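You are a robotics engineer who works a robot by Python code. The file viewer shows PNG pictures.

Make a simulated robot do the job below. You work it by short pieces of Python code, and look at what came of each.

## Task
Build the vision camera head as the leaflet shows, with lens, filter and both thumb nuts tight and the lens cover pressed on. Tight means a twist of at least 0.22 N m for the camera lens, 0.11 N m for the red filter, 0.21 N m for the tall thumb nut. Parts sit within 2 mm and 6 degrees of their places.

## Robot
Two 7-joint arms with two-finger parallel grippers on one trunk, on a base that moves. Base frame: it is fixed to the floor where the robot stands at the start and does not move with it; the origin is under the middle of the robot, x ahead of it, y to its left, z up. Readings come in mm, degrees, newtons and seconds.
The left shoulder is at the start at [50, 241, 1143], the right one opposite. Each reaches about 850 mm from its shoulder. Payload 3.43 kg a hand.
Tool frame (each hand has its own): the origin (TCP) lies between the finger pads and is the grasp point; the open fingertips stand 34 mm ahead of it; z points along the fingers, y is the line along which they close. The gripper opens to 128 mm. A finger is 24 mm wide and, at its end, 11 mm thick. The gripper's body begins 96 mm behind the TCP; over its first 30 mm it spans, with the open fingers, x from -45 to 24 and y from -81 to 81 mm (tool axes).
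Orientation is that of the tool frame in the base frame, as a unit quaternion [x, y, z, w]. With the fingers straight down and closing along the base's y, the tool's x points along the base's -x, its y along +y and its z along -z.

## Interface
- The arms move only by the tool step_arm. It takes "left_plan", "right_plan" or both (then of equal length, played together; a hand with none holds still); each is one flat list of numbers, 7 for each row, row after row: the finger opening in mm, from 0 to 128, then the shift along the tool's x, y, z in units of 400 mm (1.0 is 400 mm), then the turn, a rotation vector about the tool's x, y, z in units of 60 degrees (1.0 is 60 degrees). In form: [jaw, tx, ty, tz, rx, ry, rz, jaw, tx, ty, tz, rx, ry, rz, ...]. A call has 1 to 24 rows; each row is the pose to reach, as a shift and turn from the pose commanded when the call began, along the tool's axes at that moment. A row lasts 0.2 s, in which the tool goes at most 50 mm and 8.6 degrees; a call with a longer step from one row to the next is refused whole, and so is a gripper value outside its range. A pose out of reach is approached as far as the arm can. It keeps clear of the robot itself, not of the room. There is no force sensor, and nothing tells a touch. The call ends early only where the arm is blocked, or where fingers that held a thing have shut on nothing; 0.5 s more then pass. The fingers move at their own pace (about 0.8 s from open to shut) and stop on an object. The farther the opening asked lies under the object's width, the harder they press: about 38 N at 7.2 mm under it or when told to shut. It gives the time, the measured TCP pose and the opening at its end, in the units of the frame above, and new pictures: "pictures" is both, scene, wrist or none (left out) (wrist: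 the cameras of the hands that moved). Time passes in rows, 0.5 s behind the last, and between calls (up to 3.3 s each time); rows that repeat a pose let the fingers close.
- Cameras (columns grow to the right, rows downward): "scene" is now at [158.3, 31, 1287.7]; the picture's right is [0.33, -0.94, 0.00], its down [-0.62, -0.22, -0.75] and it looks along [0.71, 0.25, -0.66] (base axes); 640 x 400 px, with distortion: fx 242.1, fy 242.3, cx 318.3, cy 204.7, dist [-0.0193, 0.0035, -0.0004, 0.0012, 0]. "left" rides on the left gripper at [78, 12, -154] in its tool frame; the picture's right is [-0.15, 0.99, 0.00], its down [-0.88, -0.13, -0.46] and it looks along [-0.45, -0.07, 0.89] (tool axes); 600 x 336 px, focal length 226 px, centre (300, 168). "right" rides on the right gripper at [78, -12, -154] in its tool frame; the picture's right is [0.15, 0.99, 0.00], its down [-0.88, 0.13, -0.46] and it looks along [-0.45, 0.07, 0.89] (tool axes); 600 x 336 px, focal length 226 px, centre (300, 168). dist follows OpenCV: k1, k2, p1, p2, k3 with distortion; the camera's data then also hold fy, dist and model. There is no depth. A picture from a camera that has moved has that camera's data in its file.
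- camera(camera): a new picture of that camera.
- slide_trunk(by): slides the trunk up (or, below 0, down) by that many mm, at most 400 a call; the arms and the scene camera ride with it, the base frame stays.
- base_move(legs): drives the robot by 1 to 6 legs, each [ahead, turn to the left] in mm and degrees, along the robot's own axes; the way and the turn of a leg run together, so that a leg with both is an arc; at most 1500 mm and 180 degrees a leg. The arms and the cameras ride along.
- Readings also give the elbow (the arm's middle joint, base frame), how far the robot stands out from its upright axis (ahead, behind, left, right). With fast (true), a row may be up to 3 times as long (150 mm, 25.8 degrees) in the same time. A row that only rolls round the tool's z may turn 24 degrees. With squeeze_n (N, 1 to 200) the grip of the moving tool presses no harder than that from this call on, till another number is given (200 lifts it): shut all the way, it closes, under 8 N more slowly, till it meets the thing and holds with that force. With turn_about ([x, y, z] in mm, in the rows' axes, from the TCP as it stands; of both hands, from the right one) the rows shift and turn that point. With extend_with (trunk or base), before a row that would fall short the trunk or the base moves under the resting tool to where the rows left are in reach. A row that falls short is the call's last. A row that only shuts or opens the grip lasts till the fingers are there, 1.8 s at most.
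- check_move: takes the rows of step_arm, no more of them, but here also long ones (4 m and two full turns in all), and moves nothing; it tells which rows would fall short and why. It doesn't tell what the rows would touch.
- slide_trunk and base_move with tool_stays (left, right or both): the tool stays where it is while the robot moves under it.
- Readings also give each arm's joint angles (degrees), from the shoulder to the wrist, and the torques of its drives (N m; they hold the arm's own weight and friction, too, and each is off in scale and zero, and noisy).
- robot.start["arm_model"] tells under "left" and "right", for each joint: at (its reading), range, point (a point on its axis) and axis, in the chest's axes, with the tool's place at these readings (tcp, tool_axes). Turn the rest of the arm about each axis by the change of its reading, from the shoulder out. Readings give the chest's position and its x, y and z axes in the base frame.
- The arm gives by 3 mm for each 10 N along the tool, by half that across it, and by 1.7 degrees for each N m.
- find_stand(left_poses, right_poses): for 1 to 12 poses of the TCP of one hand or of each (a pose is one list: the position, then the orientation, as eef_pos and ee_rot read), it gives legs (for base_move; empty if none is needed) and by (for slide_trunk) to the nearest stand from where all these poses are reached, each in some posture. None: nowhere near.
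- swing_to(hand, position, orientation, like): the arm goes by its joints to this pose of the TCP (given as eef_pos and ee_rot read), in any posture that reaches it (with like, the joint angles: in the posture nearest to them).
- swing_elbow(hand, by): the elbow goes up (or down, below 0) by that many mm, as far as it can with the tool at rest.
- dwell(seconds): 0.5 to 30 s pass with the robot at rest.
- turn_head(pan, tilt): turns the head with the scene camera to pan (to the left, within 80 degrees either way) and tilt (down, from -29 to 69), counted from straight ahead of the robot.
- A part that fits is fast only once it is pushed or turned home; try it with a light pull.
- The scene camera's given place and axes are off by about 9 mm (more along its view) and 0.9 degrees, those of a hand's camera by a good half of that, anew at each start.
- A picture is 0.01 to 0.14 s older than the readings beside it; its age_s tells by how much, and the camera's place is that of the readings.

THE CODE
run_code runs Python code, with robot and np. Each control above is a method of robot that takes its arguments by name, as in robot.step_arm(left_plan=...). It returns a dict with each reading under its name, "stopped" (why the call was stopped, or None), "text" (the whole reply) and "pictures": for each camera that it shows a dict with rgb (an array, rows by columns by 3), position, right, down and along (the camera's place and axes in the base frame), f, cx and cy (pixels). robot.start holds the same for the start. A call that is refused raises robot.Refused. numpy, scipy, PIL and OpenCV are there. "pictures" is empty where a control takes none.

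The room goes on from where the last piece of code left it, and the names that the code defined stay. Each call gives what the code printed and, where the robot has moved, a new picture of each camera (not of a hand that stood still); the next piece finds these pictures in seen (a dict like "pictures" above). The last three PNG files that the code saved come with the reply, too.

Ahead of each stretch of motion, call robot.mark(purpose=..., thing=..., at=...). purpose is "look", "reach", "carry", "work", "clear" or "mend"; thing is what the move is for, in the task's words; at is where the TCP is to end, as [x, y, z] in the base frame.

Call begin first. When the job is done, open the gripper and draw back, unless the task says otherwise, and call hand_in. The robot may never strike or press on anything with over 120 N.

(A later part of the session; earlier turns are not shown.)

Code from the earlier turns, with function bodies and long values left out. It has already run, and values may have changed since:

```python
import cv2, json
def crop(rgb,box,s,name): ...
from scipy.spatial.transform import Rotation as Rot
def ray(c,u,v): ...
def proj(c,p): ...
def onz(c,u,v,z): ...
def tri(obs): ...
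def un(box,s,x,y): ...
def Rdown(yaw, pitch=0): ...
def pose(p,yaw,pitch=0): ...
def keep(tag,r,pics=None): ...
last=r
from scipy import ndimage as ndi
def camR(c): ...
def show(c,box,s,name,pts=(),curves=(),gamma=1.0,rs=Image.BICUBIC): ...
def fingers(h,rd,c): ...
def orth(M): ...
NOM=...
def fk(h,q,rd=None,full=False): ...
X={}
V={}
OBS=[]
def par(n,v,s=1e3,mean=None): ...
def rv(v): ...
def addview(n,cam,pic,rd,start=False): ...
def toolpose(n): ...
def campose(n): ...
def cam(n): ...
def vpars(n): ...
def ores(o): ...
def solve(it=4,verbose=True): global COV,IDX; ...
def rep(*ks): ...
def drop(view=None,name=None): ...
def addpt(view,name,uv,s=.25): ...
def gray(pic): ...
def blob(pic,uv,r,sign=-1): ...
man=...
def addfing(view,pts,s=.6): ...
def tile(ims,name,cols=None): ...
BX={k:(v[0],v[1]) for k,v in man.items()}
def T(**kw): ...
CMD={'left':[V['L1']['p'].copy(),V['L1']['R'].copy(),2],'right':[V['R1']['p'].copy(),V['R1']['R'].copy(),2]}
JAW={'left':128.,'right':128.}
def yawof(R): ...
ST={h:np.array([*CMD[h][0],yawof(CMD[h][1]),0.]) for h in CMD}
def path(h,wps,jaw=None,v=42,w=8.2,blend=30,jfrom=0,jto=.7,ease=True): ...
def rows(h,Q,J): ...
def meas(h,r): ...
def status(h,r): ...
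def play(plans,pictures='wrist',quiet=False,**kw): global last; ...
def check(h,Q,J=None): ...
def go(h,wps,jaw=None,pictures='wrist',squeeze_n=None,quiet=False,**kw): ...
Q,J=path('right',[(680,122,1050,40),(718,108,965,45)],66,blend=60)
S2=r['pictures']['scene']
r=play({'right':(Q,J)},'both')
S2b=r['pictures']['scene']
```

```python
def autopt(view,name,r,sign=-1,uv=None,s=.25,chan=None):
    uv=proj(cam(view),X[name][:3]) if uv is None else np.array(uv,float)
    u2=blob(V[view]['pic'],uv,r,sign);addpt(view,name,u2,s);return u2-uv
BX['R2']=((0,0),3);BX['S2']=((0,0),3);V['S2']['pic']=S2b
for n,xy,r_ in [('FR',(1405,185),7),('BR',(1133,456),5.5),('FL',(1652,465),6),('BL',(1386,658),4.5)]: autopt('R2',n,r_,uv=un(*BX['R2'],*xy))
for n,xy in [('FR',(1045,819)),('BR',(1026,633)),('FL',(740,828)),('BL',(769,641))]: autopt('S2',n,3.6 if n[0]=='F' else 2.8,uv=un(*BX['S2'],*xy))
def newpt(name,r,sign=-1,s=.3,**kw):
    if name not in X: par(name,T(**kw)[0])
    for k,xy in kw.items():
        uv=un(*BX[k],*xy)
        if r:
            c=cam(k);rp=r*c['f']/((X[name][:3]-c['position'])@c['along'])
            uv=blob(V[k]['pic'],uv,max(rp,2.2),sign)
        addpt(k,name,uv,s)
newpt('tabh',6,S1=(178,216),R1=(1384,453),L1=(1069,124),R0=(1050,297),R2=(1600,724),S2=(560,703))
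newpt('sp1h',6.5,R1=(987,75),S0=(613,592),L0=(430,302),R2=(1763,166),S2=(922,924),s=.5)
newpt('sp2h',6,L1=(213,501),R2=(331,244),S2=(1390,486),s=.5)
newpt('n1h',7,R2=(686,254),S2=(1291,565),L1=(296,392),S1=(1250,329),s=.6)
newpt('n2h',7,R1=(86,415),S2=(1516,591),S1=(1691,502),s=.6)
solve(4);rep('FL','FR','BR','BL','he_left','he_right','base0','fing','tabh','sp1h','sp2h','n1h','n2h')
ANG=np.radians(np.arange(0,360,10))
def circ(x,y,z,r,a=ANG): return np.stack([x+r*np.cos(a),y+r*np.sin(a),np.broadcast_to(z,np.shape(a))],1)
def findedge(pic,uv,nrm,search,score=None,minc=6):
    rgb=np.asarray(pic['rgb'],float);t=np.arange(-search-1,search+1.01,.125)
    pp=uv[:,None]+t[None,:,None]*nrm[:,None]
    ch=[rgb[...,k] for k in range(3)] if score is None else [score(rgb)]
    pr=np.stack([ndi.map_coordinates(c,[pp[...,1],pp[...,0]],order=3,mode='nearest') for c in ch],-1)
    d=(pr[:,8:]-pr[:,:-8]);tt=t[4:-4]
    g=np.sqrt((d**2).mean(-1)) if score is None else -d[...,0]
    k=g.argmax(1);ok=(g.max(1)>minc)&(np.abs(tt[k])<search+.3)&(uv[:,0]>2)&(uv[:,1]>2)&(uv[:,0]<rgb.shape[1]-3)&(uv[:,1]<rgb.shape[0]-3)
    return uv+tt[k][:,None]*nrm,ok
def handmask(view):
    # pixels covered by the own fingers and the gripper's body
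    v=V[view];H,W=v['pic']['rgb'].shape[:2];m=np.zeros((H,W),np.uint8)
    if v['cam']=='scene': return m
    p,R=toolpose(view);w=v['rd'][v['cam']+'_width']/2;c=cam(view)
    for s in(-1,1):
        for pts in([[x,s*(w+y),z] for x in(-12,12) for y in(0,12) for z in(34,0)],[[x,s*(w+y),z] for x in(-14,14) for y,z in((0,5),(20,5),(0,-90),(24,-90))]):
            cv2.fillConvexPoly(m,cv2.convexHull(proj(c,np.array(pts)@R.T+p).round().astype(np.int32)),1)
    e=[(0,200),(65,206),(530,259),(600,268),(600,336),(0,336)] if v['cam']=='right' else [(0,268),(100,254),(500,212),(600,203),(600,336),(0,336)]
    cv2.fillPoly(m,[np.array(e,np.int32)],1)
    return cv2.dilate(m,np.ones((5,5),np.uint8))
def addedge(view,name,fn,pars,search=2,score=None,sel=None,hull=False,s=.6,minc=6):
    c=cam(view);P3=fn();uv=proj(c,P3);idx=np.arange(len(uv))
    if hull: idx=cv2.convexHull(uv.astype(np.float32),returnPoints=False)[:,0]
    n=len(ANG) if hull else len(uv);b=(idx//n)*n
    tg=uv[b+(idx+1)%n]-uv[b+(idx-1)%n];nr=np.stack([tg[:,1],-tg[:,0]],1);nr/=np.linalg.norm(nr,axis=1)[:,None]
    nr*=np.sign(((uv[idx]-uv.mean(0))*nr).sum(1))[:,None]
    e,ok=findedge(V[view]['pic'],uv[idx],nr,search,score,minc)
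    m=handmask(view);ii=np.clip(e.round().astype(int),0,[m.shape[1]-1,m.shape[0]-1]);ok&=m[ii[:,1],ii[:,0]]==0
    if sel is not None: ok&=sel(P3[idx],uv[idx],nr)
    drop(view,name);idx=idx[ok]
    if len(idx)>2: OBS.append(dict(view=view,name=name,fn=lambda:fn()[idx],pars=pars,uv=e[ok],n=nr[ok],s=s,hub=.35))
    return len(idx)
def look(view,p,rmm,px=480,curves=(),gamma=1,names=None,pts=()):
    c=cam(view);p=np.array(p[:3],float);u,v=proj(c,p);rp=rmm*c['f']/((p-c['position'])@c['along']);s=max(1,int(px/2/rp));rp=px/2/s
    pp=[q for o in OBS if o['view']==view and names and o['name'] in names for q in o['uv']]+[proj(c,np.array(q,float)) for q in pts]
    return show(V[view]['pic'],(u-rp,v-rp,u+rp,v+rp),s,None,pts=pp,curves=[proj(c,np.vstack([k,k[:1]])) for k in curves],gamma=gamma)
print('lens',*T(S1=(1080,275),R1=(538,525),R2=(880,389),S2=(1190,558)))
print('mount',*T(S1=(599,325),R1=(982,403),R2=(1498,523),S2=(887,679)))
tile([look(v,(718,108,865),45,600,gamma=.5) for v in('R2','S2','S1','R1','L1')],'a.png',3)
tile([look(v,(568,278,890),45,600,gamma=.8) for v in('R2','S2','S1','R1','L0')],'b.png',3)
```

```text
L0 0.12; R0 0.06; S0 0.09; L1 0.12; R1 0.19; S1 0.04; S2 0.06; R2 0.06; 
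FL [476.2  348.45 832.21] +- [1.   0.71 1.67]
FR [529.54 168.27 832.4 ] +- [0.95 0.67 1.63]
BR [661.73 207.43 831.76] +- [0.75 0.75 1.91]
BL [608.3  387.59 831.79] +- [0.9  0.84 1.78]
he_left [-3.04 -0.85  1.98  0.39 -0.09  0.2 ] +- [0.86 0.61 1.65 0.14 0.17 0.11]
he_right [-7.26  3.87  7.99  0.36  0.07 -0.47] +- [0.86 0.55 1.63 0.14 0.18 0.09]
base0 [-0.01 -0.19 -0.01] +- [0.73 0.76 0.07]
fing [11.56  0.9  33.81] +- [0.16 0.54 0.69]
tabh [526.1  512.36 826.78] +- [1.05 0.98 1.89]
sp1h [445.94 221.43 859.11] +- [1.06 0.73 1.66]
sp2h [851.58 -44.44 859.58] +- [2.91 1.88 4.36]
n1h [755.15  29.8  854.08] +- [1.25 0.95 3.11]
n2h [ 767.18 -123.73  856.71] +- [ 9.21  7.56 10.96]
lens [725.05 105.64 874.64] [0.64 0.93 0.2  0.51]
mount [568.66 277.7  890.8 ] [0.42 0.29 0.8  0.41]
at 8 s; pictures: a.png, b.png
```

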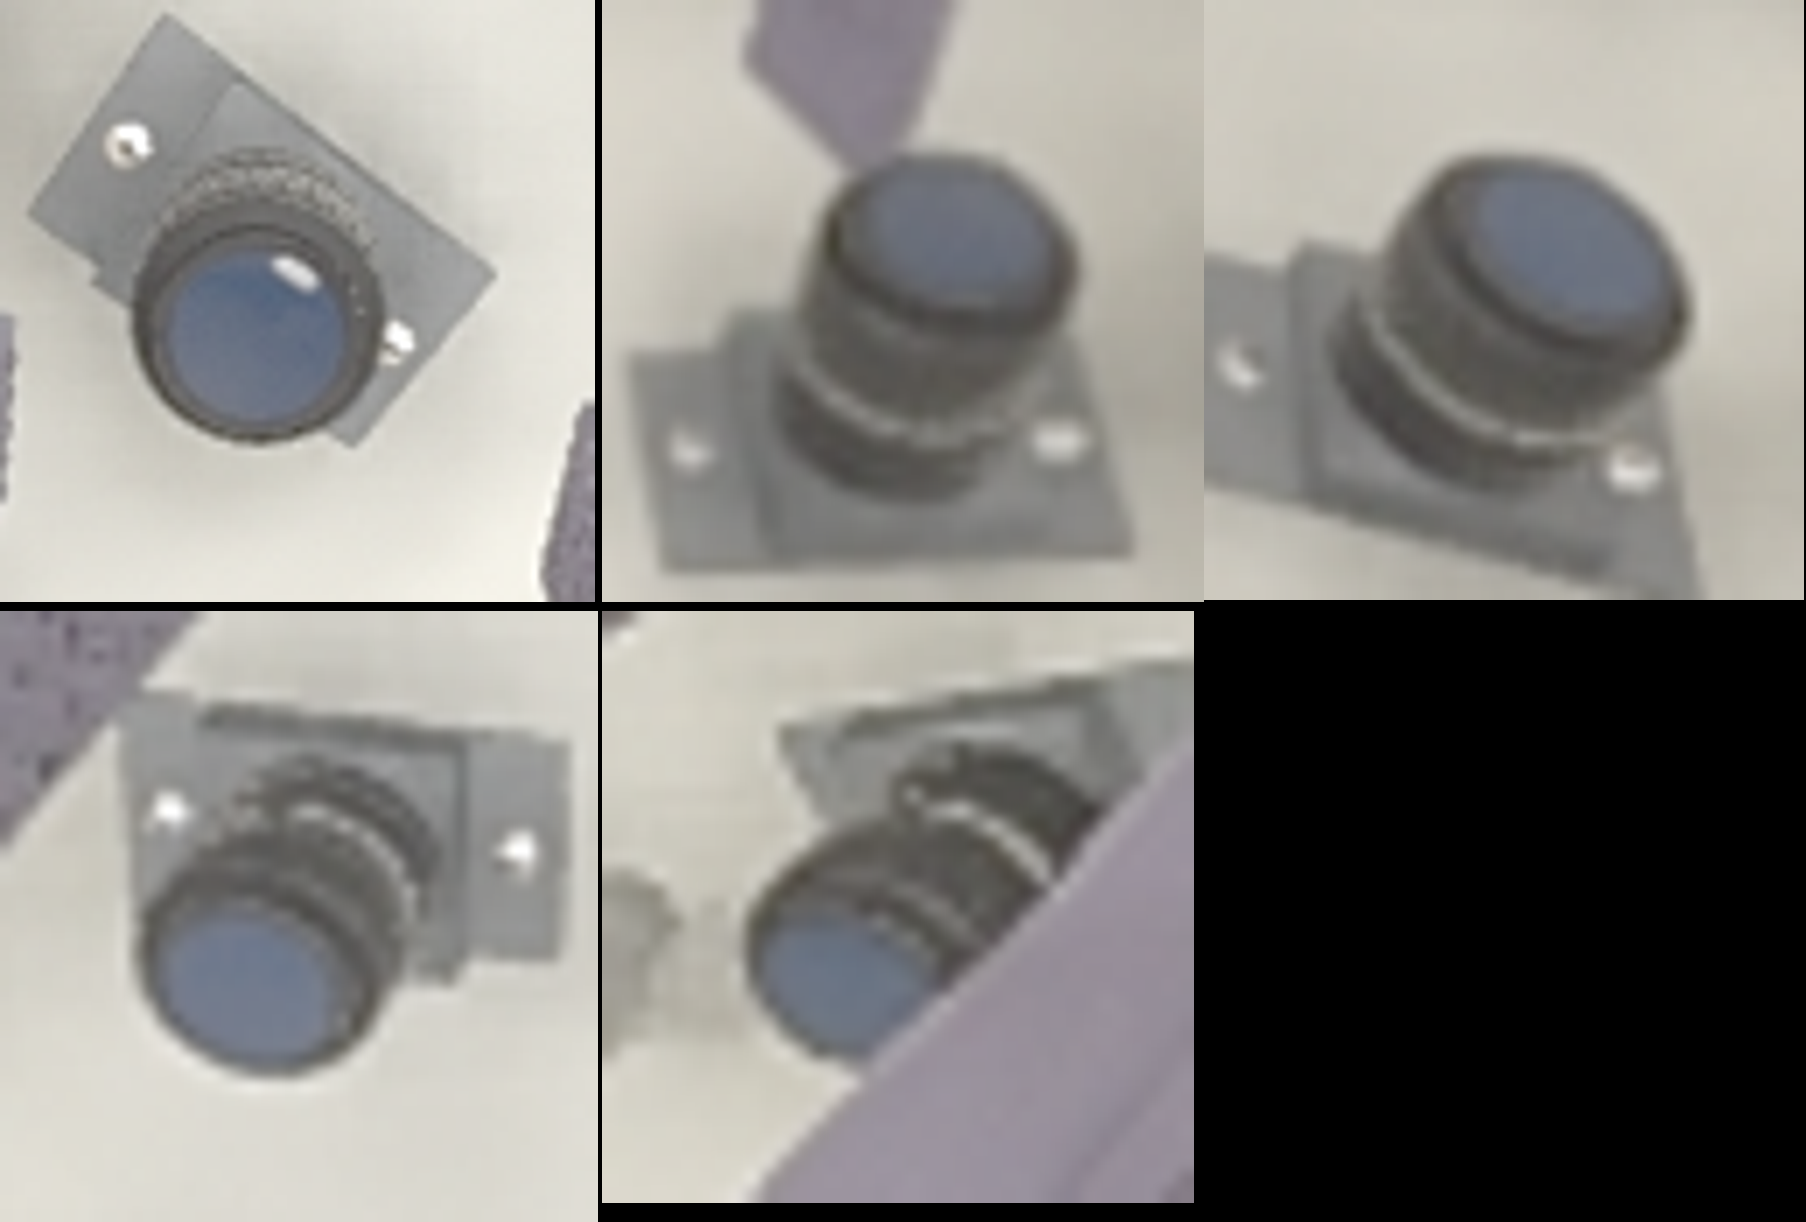

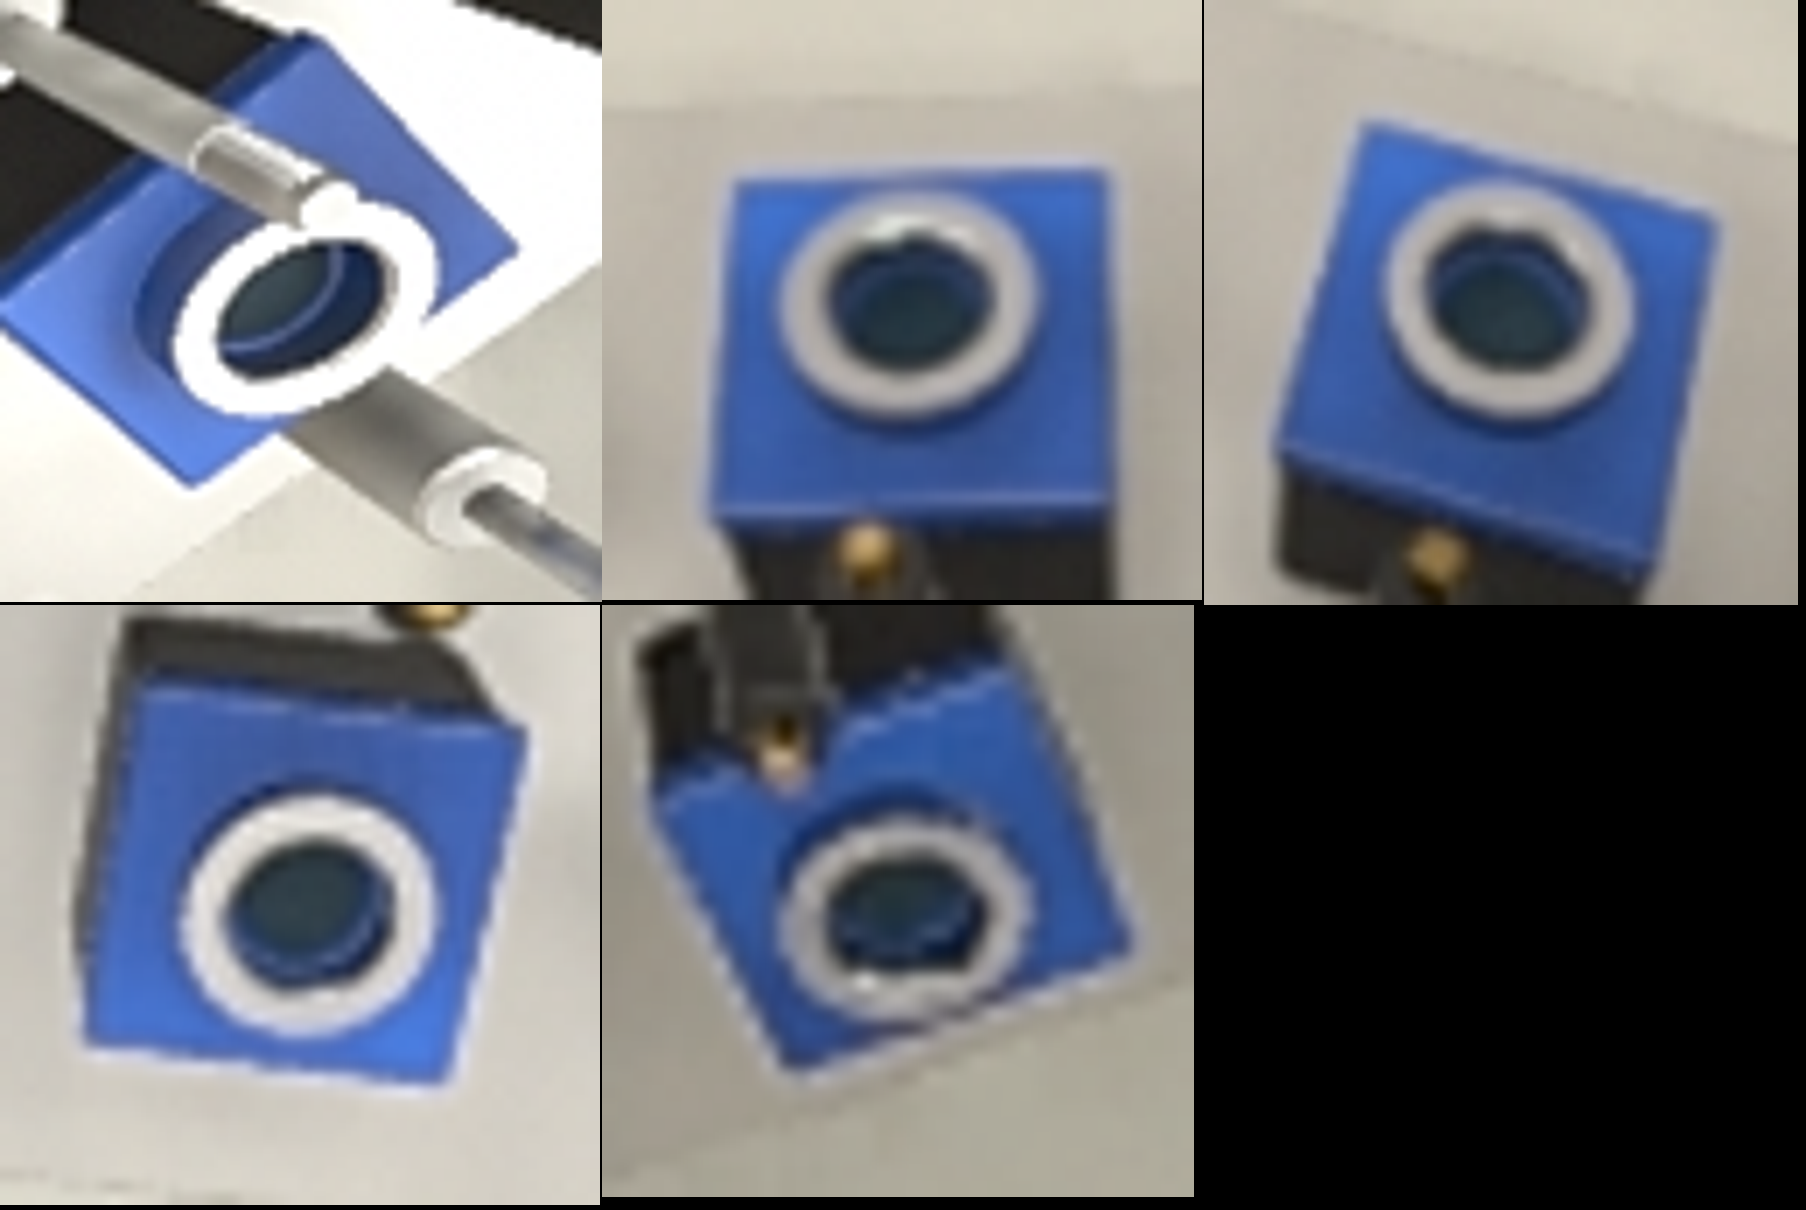

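```python
red=lambda a:a[...,0]; lum=lambda a:a.mean(-1); dark=lambda a:-a.mean(-1); blue=lambda a:a[...,2]
par('mount',[568.7,277.7,890.8,19]);par('mount_in',[12.5])
par('lens',[725,105.6,874.6,15]);par('lens2',[870,20,855],[20,20,5])
par('white',[575.5,82,833,46,29])
F={}
F['mount']=(lambda:circ(*X['mount']),['mount'])
F['mount_in']=(lambda:circ(*X['mount'][:3],X['mount_in'][0]),['mount','mount_in'])
F['glass']=(lambda:circ(*X['lens']),['lens'])
F['grip']=(lambda:circ(*X['lens'][:2],*X['lens2'][:2]),['lens','lens2'])
F['white']=(lambda:circ(*X['white'][:4]),['white'])
F['white_in']=(lambda:circ(*X['white'][:3],X['white'][4]),['white'])
def E(view,name,**kw): return addedge(view,name,*F[name],**kw)
def side(view,ctr,lo,hi):
    d=np.array(ctr[:2])-campose(view)[0][:2];d/=np.linalg.norm(d)
    def f(P,uv,n):
        e=P[:,:2]-ctr[:2];c=e@d/np.linalg.norm(e,axis=1);return (c>=lo)&(c<=hi)
    return f
for it in range(3):
    sr=2 if it==0 else 1.2
    for v in('R2','S2','S1','R1','L0','S0'):
        E(v,'mount',score=red,search=sr,minc=25);E(v,'mount_in',score=dark,search=sr,sel=side(v,X['mount'],-1,0),s=1)
    for v in('R2','S2','S1','R1'):
        E(v,'glass',score=blue,search=sr,minc=4,s=.8);E(v,'grip',score=dark,search=sr,sel=side(v,X['lens'],0,1 if v=='R2' else .6),minc=15)
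    for v in('R2','S2','S1','R1','L0','L1','R0'):
        E(v,'white',score=lum,search=sr+.5,minc=8);E(v,'white_in',score=dark,search=sr+.5,minc=8)
    solve(2)
rep('FL','he_left','he_right','fing','mount','mount_in','lens','lens2','white','sp1h','sp2h','n1h','n2h')
print((X['FL']+X['FR']+X['BL']+X['BR'])/4)
tile([look(v,X['lens'],35,450,gamma=.5,curves=[F['glass'][0](),F['grip'][0](),circ(*X['lens'][:2],855,X['lens2'][1]),circ(*X['lens'][:2],835,18)]) for v in('R2','S2','S1','R1')]+[look(v,X['mount'],30,450,curves=[F['mount'][0](),F['mount_in'][0](),circ(*X['mount'][:2],X['mount'][2]-10,12.5)]) for v in('R2','S2','S1','R1')]+[look(v,X['white'],60,450,curves=[F['white'][0](),F['white_in'][0]()]) for v in('R2','S2','S1','R0')],'a.png',4)
```

```text
L0 0.19; R0 0.18; S0 0.44; L1 0.15; R1 0.33; S1 0.30; S2 0.34; R2 0.64; 
L0 0.22; R0 0.19; S0 0.15; L1 0.15; R1 0.31; S1 0.26; S2 0.28; R2 0.36; 
L0 0.22; R0 0.18; S0 0.16; L1 0.15; R1 0.30; S1 0.28; S2 0.27; R2 0.35; 
FL [476.13 348.72 832.48] +- [0.7  0.59 1.57]
he_left [-2.9  -1.02  1.95  0.34 -0.12  0.2 ] +- [0.77 0.47 1.61 0.1  0.11 0.09]
he_right [-7.31  3.66  7.99  0.3   0.08 -0.46] +- [0.72 0.42 1.59 0.1  0.1  0.09]
fing [11.56  0.91 33.81] +- [0.15 0.53 0.69]
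mount [569.05 278.37 891.6   19.28] +- [0.59 0.51 1.52 0.08]
mount_in [13.09] +- [0.19]
lens [724.49 105.49 875.3   13.69] +- [0.62 0.6  1.73 0.14]
lens2 [872.08  19.68 855.  ] +- [2.1  0.37 5.  ]
white [576.52  82.88 833.81  47.11  28.93] +- [0.64 0.59 1.56 0.11 0.09]
sp1h [445.82 221.68 859.32] +- [0.77 0.66 1.59]
sp2h [851.74 -44.47 859.12] +- [2.24 1.49 3.19]
n1h [755.31  29.93 853.53] +- [1.15 0.88 2.42]
n2h [ 769.04 -124.77  854.  ] +- [7.54 6.17 8.72]
[568.91 278.24 832.17]
at 8 s; pictures: a.png
```

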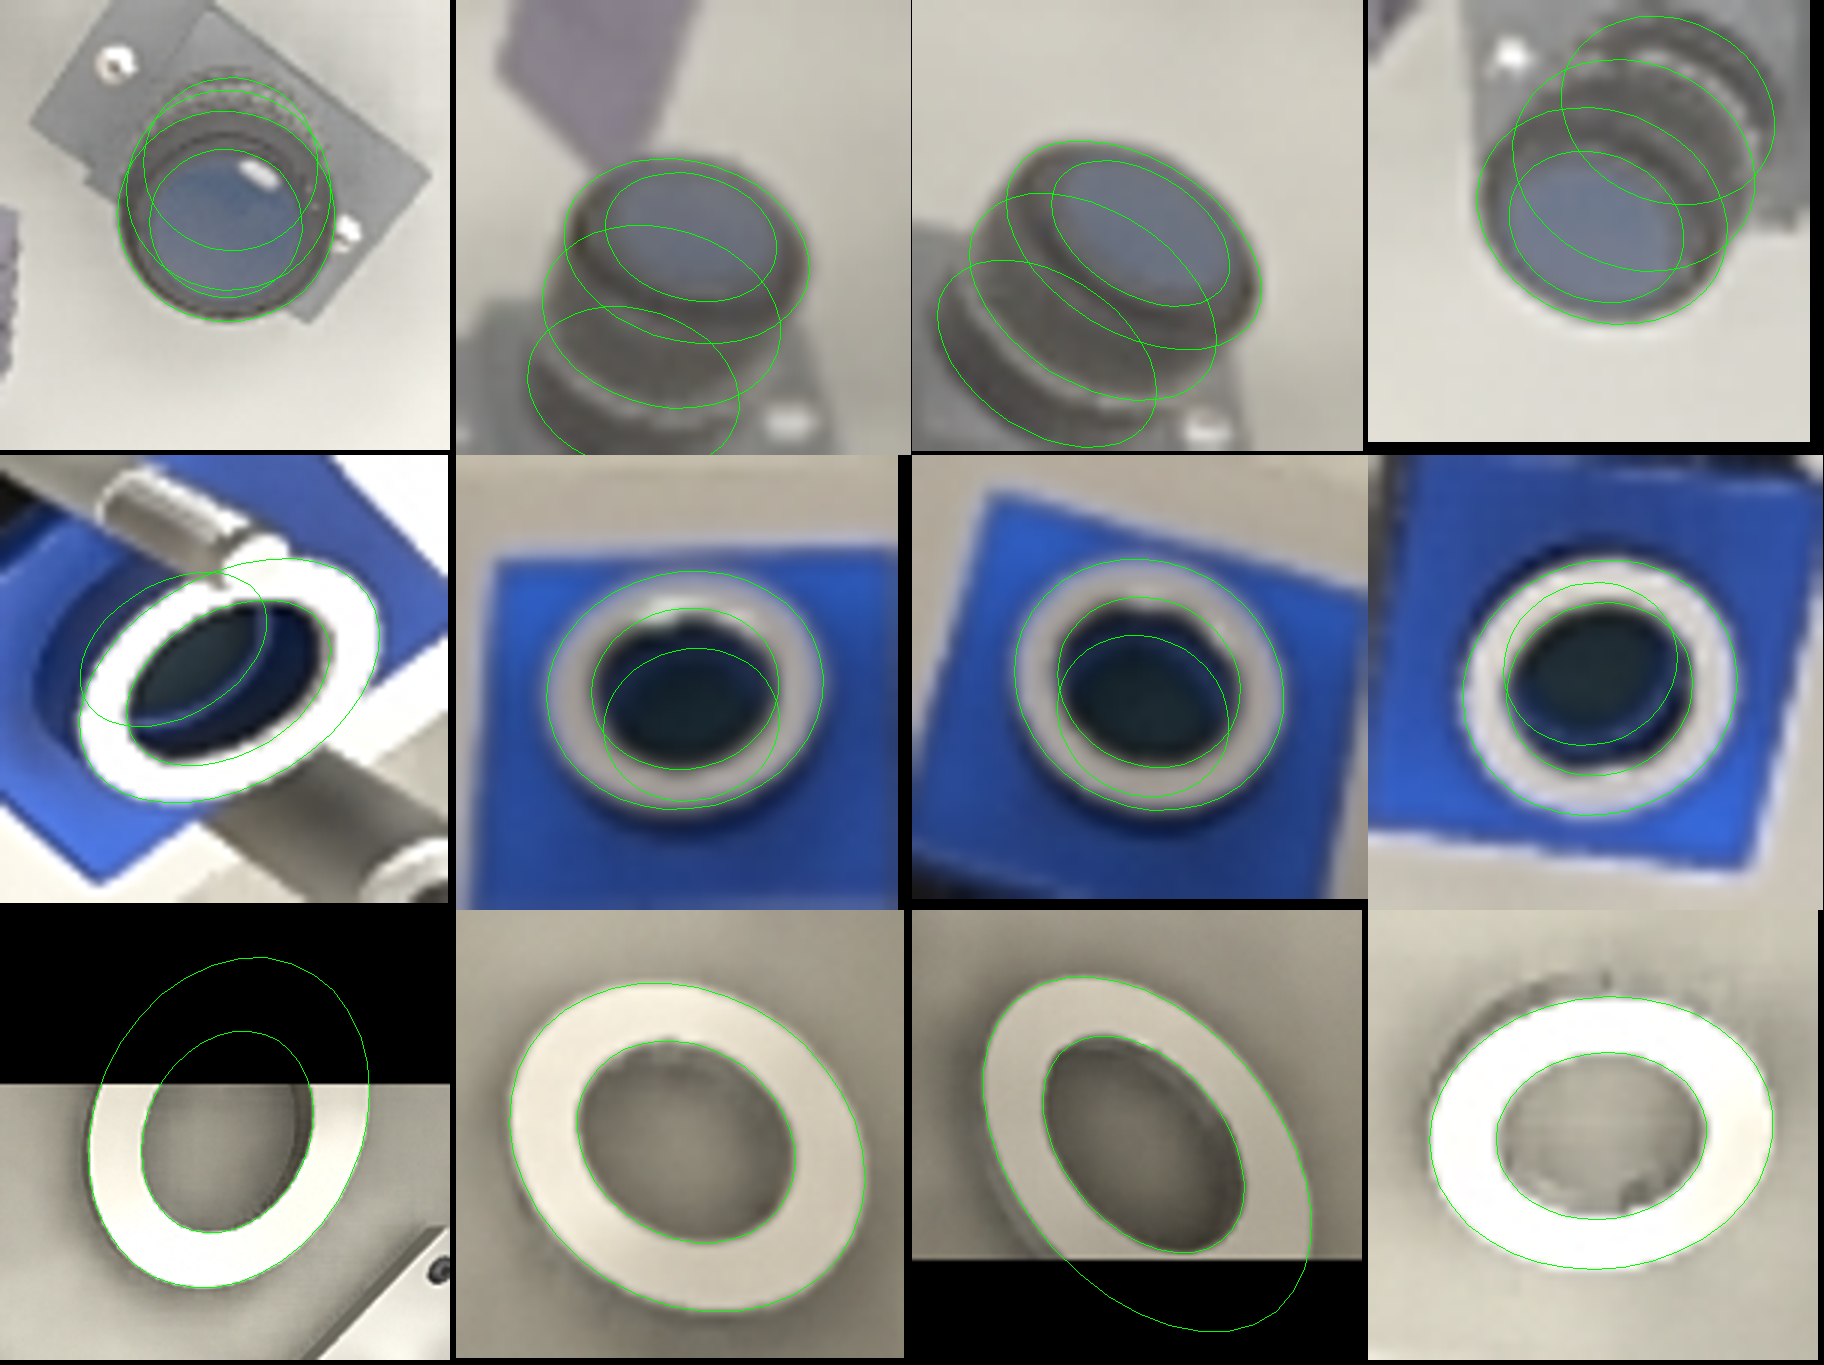

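```python
def fingedge(view,search=1.5,s=.7,zmin=-30):
    h=V[view]['cam'];wn='w_'+view
    if wn not in X: par(wn,[V[view]['rd'][h+'_width']],.15)
    xs=np.linspace(-9,9,7);zs=np.linspace(30,zmin,10)
    def loc(dx=0,dz=0):
        a,b,c=X['fing'];w=X[wn][0]/2
        return np.array([[x+dx,sg*(w+b),c] for sg in(-1,1) for x in xs]+[[-a,sg*(w+b),z+dz] for sg in(-1,1) for z in zs])
    def fn():
        p,R=toolpose(view);return loc()@R.T+p
    c=cam(view);p,R=toolpose(view);uv=proj(c,fn());tg=proj(c,loc(1,1)@R.T+p)-uv
    nr=np.stack([tg[:,1],-tg[:,0]],1);nr/=np.linalg.norm(nr,axis=1)[:,None];nr*=np.sign(-nr[:,0]*loc()[:,1])[:,None]
    e,ok=findedge(V[view]['pic'],uv,nr,search,dark,30);idx=np.where(ok)[0]
    drop(view,'fe');OBS.append(dict(view=view,name='fe',fn=lambda:fn()[idx],pars=['fing',wn],uv=e[ok],n=nr[ok],s=s,hub=.4))
for it in range(2):
    for v in('R1','R2','L1','L0'): fingedge(v)
    solve(2)
for o in OBS:
    if o['name']=='fe': print(o['view'],ores(o)*o['s'])
rep('FL','he_left','he_right','fing','mount','lens','lens2','white')
print('holder corner',*T(R2=(841,251),S2=(1229,626),S1=(1131,393),R1=(498,436)))
print('holder corner',*T(R2=(985,362),S2=(1128,630),S1=(959,350),R1=(636,450)))
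print('leaflet corner',*T(R2=(325,311),S2=(1368,477)))
show(V['R2']['pic'],(200,110,400,250),8,'a.png',pts=[q for o in OBS if o['name']=='fe' and o['view']=='R2' for q in proj(cam('R2'),o['fn']())])
```

```text
L0 0.20; R0 0.18; S0 0.16; L1 0.14; R1 0.28; S1 0.28; S2 0.27; R2 0.33; 
L0 0.20; R0 0.18; S0 0.16; L1 0.14; R1 0.28; S1 0.28; S2 0.27; R2 0.33; 
R1 [ 0.12 -0.01  0.12  0.12 -0.01  0.12 -0.01  0.26  0.13  0.13  0.13  0.13  0.01  0.01  0.12 -0.01 -0.01 -0.01  0.12 -0.14 -0.01 -0.14 -0.14 -0.12  0.01  0.01
  0.01 -0.11 -0.11 -0.11 -0.11 -0.23]
R2 [ 0.01  0.01 -0.62  0.   -0.12 -0.37  0.38 -0.23  0.02  0.15  0.15  0.27 -0.1  -0.23  0.13 -0.12 -0.25  0.    0.25 -0.12 -0.5  -0.5   0.13  0.13  0.15  0.15
  0.4   0.15  0.03 -0.09  0.16 -0.09  0.04  0.17]
L1 [ 0.13  0.13  0.13  0.01 -0.01 -0.01 -0.01 -0.01 -0.01 -0.01 -0.01  0.01  0.01  0.01  0.14  0.14 -0.11 -0.11  0.02  0.14  0.02  0.11 -0.01 -0.01 -0.01 -0.01
 -0.01 -0.01 -0.14 -0.01 -0.01]
L0 [ 0.11  0.11  0.24 -0.14  0.02  0.02  0.14  0.02  0.02  0.02  0.02  0.    0.    0.    0.13  0.13 -0.12 -0.12  0.01  0.13  0.01  0.02  0.02  0.02  0.02 -0.1
  0.03  0.03 -0.1   0.03  0.03]
FL [476.34 348.7  832.32] +- [0.54 0.48 1.22]
he_left [-3.12 -0.88  2.51  0.36 -0.13  0.21] +- [0.43 0.32 0.98 0.07 0.09 0.07]
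he_right [-7.39  3.42  8.44  0.27  0.06 -0.47] +- [0.45 0.28 1.03 0.08 0.09 0.07]
fing [11.55  0.79 33.78] +- [0.11 0.24 0.68]
mount [569.25 278.37 891.36  19.28] +- [0.46 0.42 1.13 0.08]
lens [724.66 105.55 875.07  13.66] +- [0.54 0.48 1.33 0.14]
lens2 [871.79  19.67 855.  ] +- [1.79 0.37 5.  ]
white [576.75  82.95 833.55  47.1   28.92] +- [0.51 0.44 1.15 0.1  0.08]
holder corner [714.2   63.38 822.45] [0.52 0.93 1.5  0.91]
holder corner [692.52 135.92 820.64] [0.62 0.38 1.08 0.77]
leaflet corner [896.73 -42.68 829.44] [0.48 0.48]
at 8 s; pictures: a.png
```

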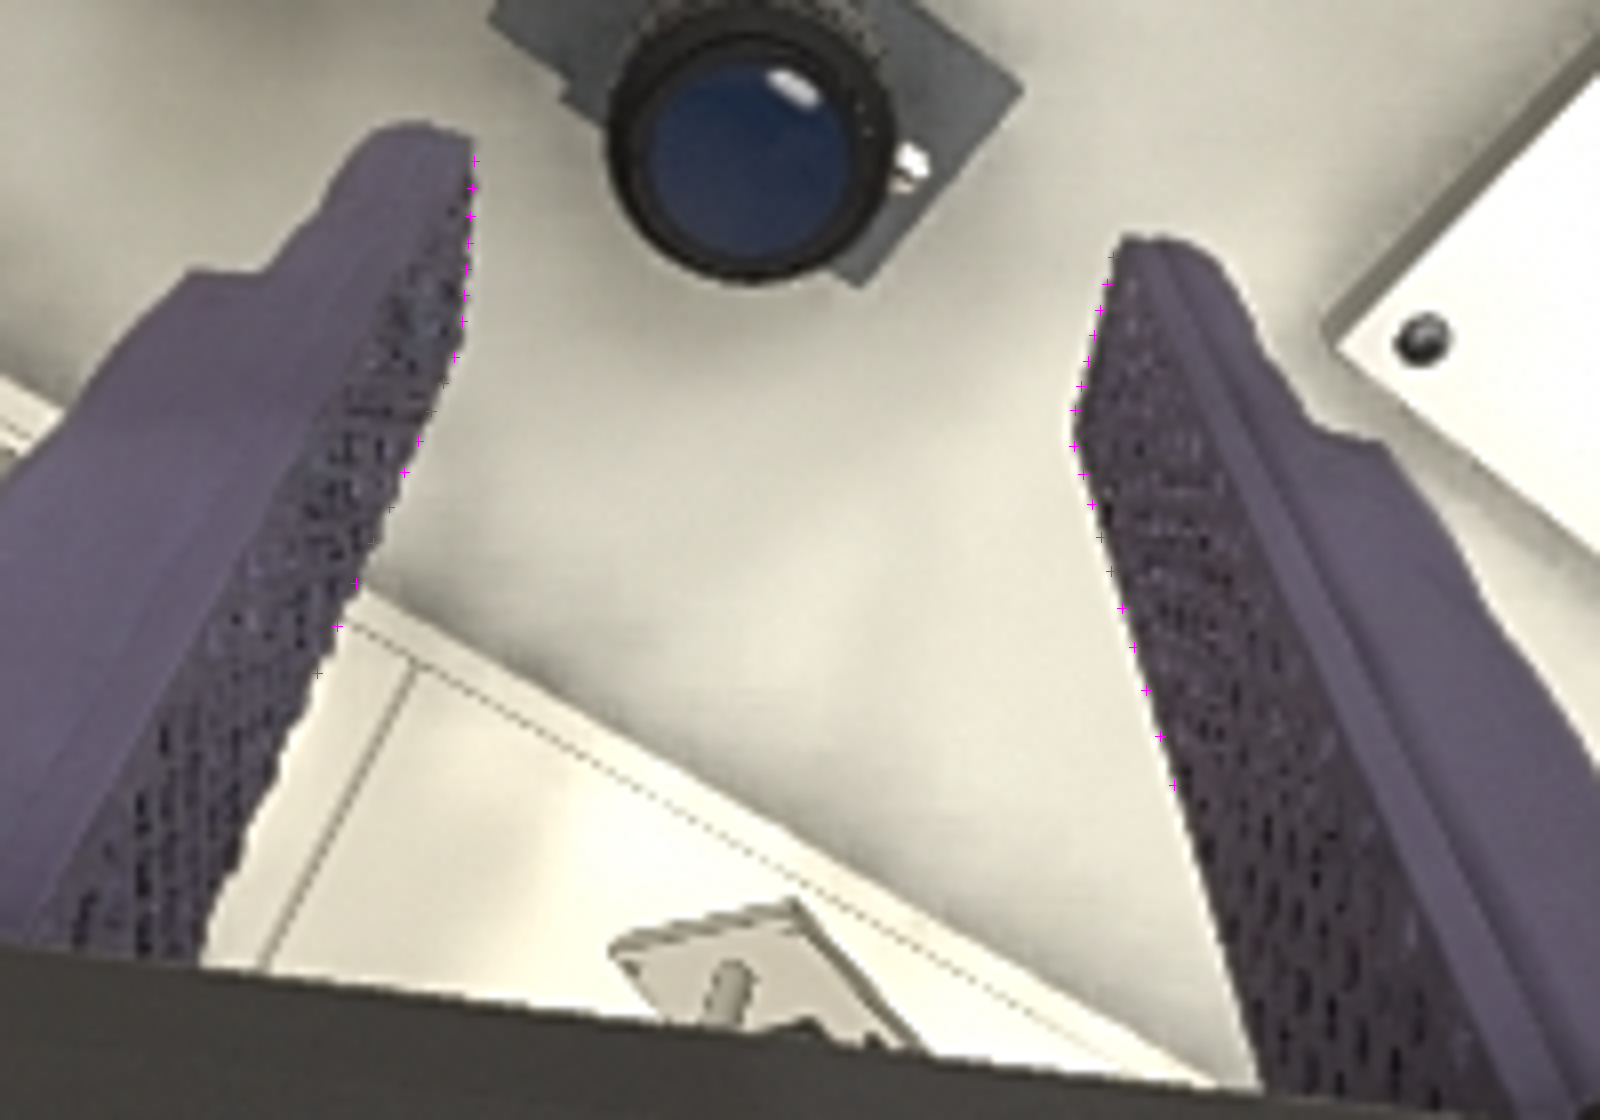

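```python
def sync(view,gain=1.0,rot=True):
    h=V[view]['cam'];p,R=toolpose(view)
    CMD[h][0]=CMD[h][0]+gain*(p-CMD[h][0])
    if rot: CMD[h][1]=rv(gain*Rot.from_matrix(R@CMD[h][1].T).as_rotvec(degrees=True))@CMD[h][1]
sync('R2')
r=go('right',[(724.6,105.5,930,45),(724.6,105.5,887,45)],54)
addview('R3','right',r['pictures']['right'],r)
def visible(view,p,m=3):
    c=cam(view);uv=proj(c,np.array(p[:3]));M=handmask(view)
    return (np.array(p[:3])-c['position'])@c['along']>30 and m+8<uv[0]<M.shape[1]-m-8 and m+8<uv[1]<M.shape[0]-m-8 and not M[int(uv[1])-m:int(uv[1])+m+1,int(uv[0])-m:int(uv[0])+m+1].any()
def marks(view,names=('FL','FR','BL','BR'),rmm=6.5,tol=1.6,s=.3):
    c=cam(view);out={}
    for n in names:
        rp=max(2.8,rmm*c['f']/((X[n][:3]-c['position'])@c['along']))
        if visible(view,X[n],int(rp*.7)):
            d=autopt(view,n,rp,s=s)
            if not np.linalg.norm(d)<tol: drop(view,n);out[n]='x'
            else: out[n]=d.round(2).tolist()
    print(view,out)
marks('R3');fingedge('R3',zmin=0)
E('R3','glass',score=blue,minc=4,s=.8);E('R3','grip',score=dark,sel=side('R3',X['lens'],0,1),minc=15)
E('R3','white',score=lum,minc=8);solve(2)
rep('he_right','lens','lens2','mount','v_R3');print(toolpose('R3')[0])
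tile([look('R3',X['lens'],50,900,gamma=.5,curves=[F['glass'][0](),F['grip'][0]()]),look('R3',X['lens'],50,900,gamma=.5)],'a.png')
```

```text
right t 9.3 stop None cmd [724.6 105.5 887.   45.    0. ] dp [ 1.11  1.36 -3.55] dr [ 0.12 -0.21 -0.06] w 53.8 
   q [91.0, 36.3, -95.3, 95.6, -89.8, 85.1, -151.1] tau [14.76, 0.95, 6.07, 0.08, 0.04, 0.03, -0.05] chest z 1143.3
R3 {'FR': 'x', 'BR': [-0.81, -0.34]}
L0 0.20; R0 0.18; S0 0.16; L1 0.14; R1 0.28; S1 0.29; S2 0.28; R2 0.33; R3 0.67; 
he_right [-7.55  3.44  8.92  0.27  0.05 -0.46] +- [0.38 0.24 0.93 0.07 0.08 0.06]
lens [725.04 105.68 874.98  13.55] +- [0.41 0.38 1.16 0.11]
lens2 [870.65  19.79 855.  ] +- [1.34 0.26 5.  ]
mount [569.58 278.41 890.73  19.29] +- [0.38 0.37 1.   0.08]
v_R3 [-0.2   0.19  0.1   0.02  0.02 -0.04] +- [0.3  0.31 0.33 0.05 0.05 0.05]
[725.51 107.06 883.55]
at 9 s; pictures: scene, right, a.png
```

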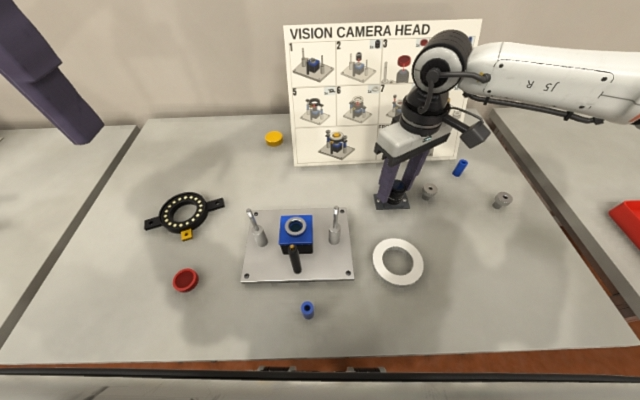

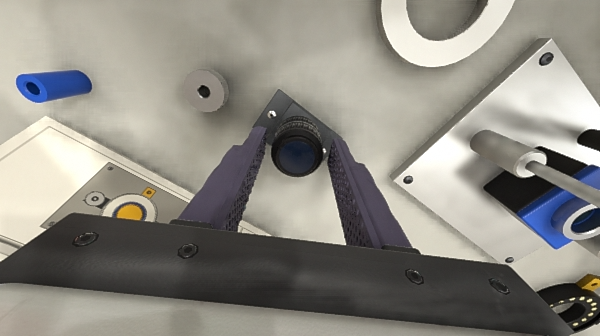

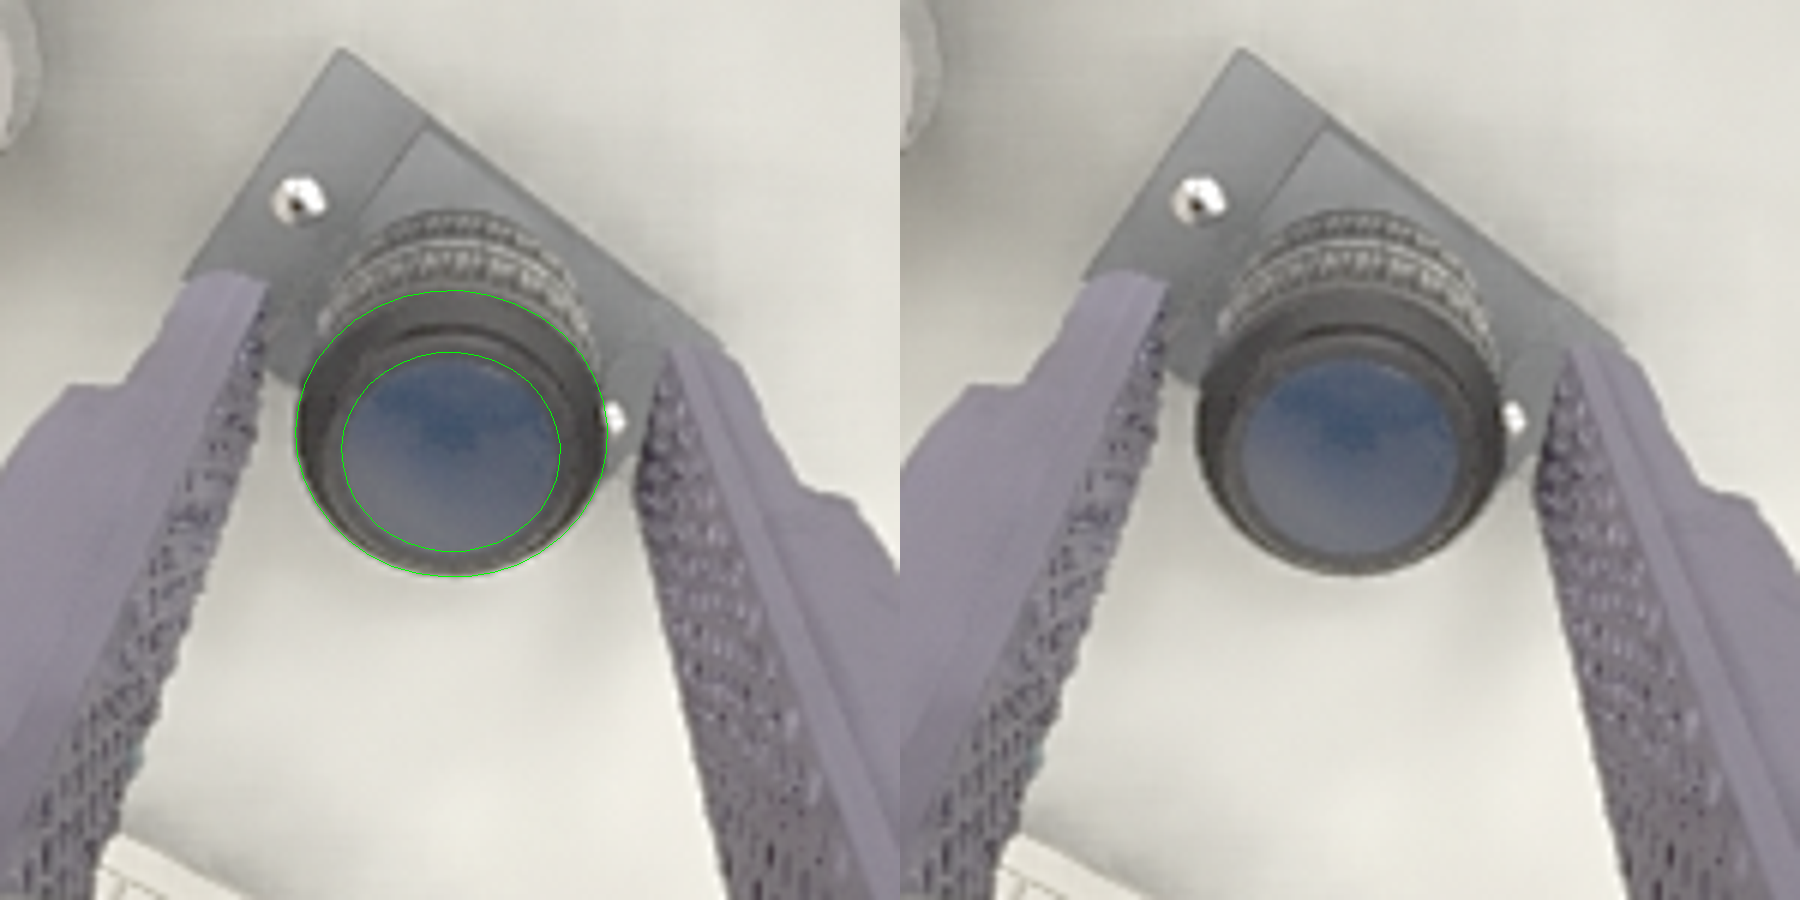

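```python
t,Rc=NOM['right'];pic=seen['right'];R=camR(pic)@Rc.T;print('seen',pic['position']-R@t,Rot.from_matrix(R@CMD['right'][1].T).as_rotvec(degrees=True))
for i in range(3):
    r=robot.camera(camera='right');pic=r['pictures']['right'];R=camR(pic)@Rc.T
    print(pic['position']-R@t,Rot.from_matrix(R@CMD['right'][1].T).as_rotvec(degrees=True),r.get('right_eef_pos'),r.get('time_s'),blob(pic,(408,179),7),blob(pic,(546,58),9))
print(r['text']);print(blob(V['R3']['pic'],(408,179),7),blob(V['R3']['pic'],(546,58),9))
for v in('R1','R2','R3'): print(v,fk('right',V[v]['rd']['right_joint angles'],V[v]['rd'])[0],V[v]['rd']['right_eef_pos'],toolpose(v)[0])
```

```text
seen [725.21 106.73 883.  ] [ 0.12 -0.21 -0.06]
[725.21 106.73 883.  ] [ 0.12 -0.21 -0.06] None None [407.68 179.51] [545.7   58.52]
[725.21 106.73 883.  ] [ 0.12 -0.21 -0.06] None None [407.68 179.5 ] [545.7   58.52]
[725.21 106.73 883.  ] [ 0.12 -0.21 -0.06] None None [407.67 179.51] [545.7   58.51]
taken
[407.67 179.5 ] [545.7   58.52]
R1 [ 520.13  184.64 1134.07] [520.3, 185.4, 1134.0] [ 520.37  184.67 1133.77]
R2 [718.8  106.68 966.09] [718.9, 107.3, 964.9] [719.19 106.21 964.72]
R3 [725.83 107.47 885.17] [726.2, 107.0, 883.9] [725.51 107.06 883.55]
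at 9 s; pictures: none, as the robot has not moved
```

```python
r=robot.dwell(seconds=0.5);r['pictures']=robot.camera(camera='right')['pictures'];status('right',r);pic=r['pictures']['right']
print(blob(pic,(408,179),7),blob(pic,(546,58),9),fk('right',r['right_joint angles'],r)[0])
addview('R4','right',pic,r)
marks('R4',tol=3)
E('R4','glass',score=blue,minc=4,s=.8)
E('R4','white',score=lum,minc=8);marks('R3',tol=3);drop('R3','fe');solve(2)
rep('he_right','lens','lens2','mount','v_R4');print(toolpose('R3')[0],toolpose('R4')[0])
```

```text
right t 9.8 stop None cmd [724.6 105.5 887.   45.    0. ] dp [ 0.89  1.44 -3.15] dr [ 0.17 -0.24 -0.04] w 53.8 
   q [91.1, 36.4, -95.3, 95.7, -89.7, 85.1, -151.0] tau [15.34, 0.8, 6.27, -0.04, 0.02, 0.14, -0.06] chest z 1143.3
[407.59 179.22] [545.53  58.53] [725.57 107.2  885.92]
R4 {'FR': [-0.7, -0.54], 'BR': [-0.03, -0.32]}
R3 {'FR': [-0.73, -0.19], 'BR': [-0.07, -0.06]}
L0 0.20; R0 0.19; S0 0.16; L1 0.14; R1 0.29; S1 0.31; S2 0.29; R2 0.35; R3 0.79; R4 0.48; 
he_right [-7.33  3.53  8.56  0.29  0.03 -0.43] +- [0.41 0.23 1.02 0.07 0.07 0.06]
lens [725.   105.62 875.89  13.37] +- [0.38 0.37 1.19 0.09]
lens2 [870.93  19.79 855.  ] +- [1.37 0.26 5.  ]
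mount [569.56 278.29 891.01  19.29] +- [0.38 0.36 1.05 0.08]
v_R4 [-0.03  0.1  -0.04  0.02  0.01 -0.04] +- [0.25 0.26 0.29 0.05 0.05 0.04]
[725.52 107.05 883.63] [725.46 107.04 883.8 ]
at 10 s; pictures: scene
```

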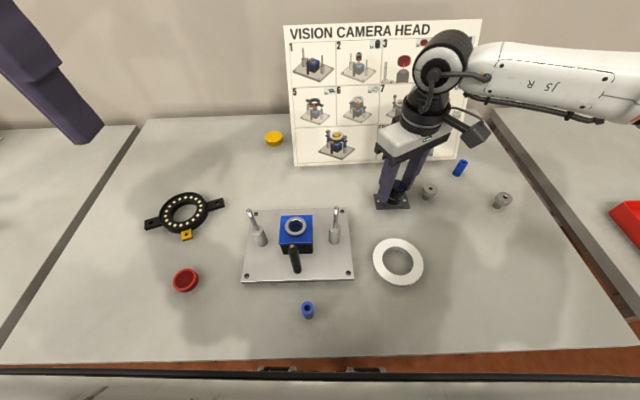

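```python
for o in OBS:
    if o['view'] in('R3','R4'): print(o['view'],o['name'],np.sqrt(np.mean((ores(o)*o['s'])**2)).round(2))
drop('R3','glass');drop('R4','glass');solve(1,False)
sync('R4')
NV={'left':1,'right':4}
def newview(h,r=None):
    r=r or last
    if h not in r['pictures']: r['pictures'].update(robot.camera(camera=h)['pictures'])
    NV[h]+=1;n=h[0].upper()+str(NV[h]);addview(n,h,r['pictures'][h],r);return n
r=go('right',[(725.0,105.6,883.8,45)],46)
n=newview('right');marks(n,tol=3);E(n,'grip',score=dark,sel=side(n,X['lens'],-.2,.7),minc=15);E(n,'white',score=lum,minc=8);solve(2,False)
rep('lens');print(toolpose('R4')[0],toolpose(n)[0])
```

```text
R3 glass 1.12
R3 grip 0.42
R3 white 0.21
R4 FR 0.11
R4 BR 0.1
R4 glass 0.59
R4 white 0.2
R3 FR 0.09
R3 BR 0.03
right t 10.5 stop None cmd [725.  105.6 883.8  45.    0. ] dp [-1.24  0.62  0.73] dr [-0.25 -0.28 -0.06] w 45.7 
   q [91.2, 36.4, -95.5, 96.2, -89.9, 85.4, -150.6] tau [14.69, 0.36, 6.02, -0.57, 0.07, 0.14, -0.06] chest z 1143.3
R5 {'FR': [1.03, 0.72], 'BR': [0.45, 0.63]}
lens [724.8  105.43 874.91  13.61] +- [0.37 0.36 1.21 0.14]
[725.52 107.2  884.06] [723.82 105.85 884.19]
at 11 s; pictures: scene, right
```

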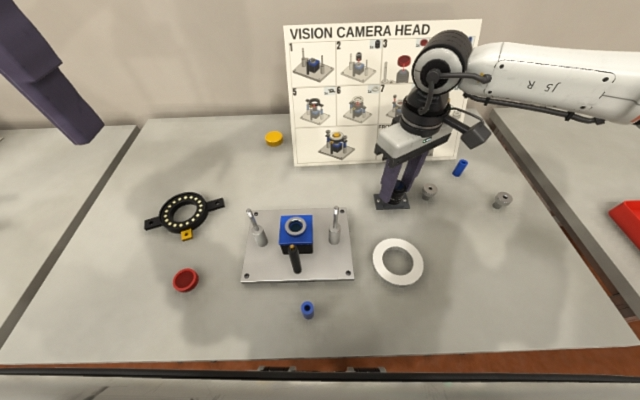

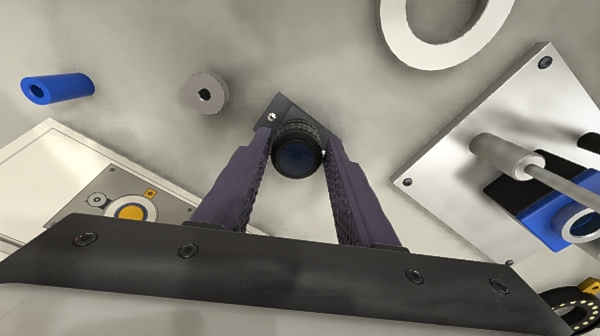

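```python
def grip(h,jaw,sq=None,n=1,pictures='wrist'):
    Q=np.repeat(ST[h][None],n,0)
    return play({h:(Q,np.full(n,float(jaw)))},pictures,**({} if sq is None else dict(squeeze_n=sq)))
r=grip('right',0,20,3)
n=newview('right');marks(n,tol=3);E(n,'white',score=lum,minc=8);solve(2,False);print(n,toolpose(n)[0])
tile([look(n,X['lens'],50,900,gamma=.5,curves=[F['glass'][0](),F['grip'][0]()]),look(n,X['lens'],50,900,gamma=.5)],'a.png')
Q,J=path('right',[(724.8,105.5,975,45),(650,270,985,65),(569.5,278.3,975,80)],blend=50)
print(len(Q),check('right',Q,J))
for yw in (70,80,90,100): print(yw,check('right',np.array([[724.8,105.5,975,45,0],[650,270,985,60,0],[569.5,278.3,975,65,0],[569.5,278.3,945,yw,0]])))
```

```text
right t 11.7 stop None cmd [725.  105.6 883.8  45.    0. ] dp [-1.27 -0.1   1.25] dr [-0.32  0.06 -0.13] w 38.9 
   q [91.2, 36.2, -95.4, 95.7, -89.6, 85.6, -150.9] tau [14.58, 0.33, 5.93, -0.1, 0.05, 0.19, -0.06] chest z 1143.3
R6 {'FR': [1.43, -0.65], 'BR': [0.62, -0.06]}
R6 [724.15 105.58 884.77]
10 every row is in reach
70 every row is in reach
80 every row is in reach
90 every row is in reach
100 every row is in reach
at 12 s; pictures: scene, right, a.png
```

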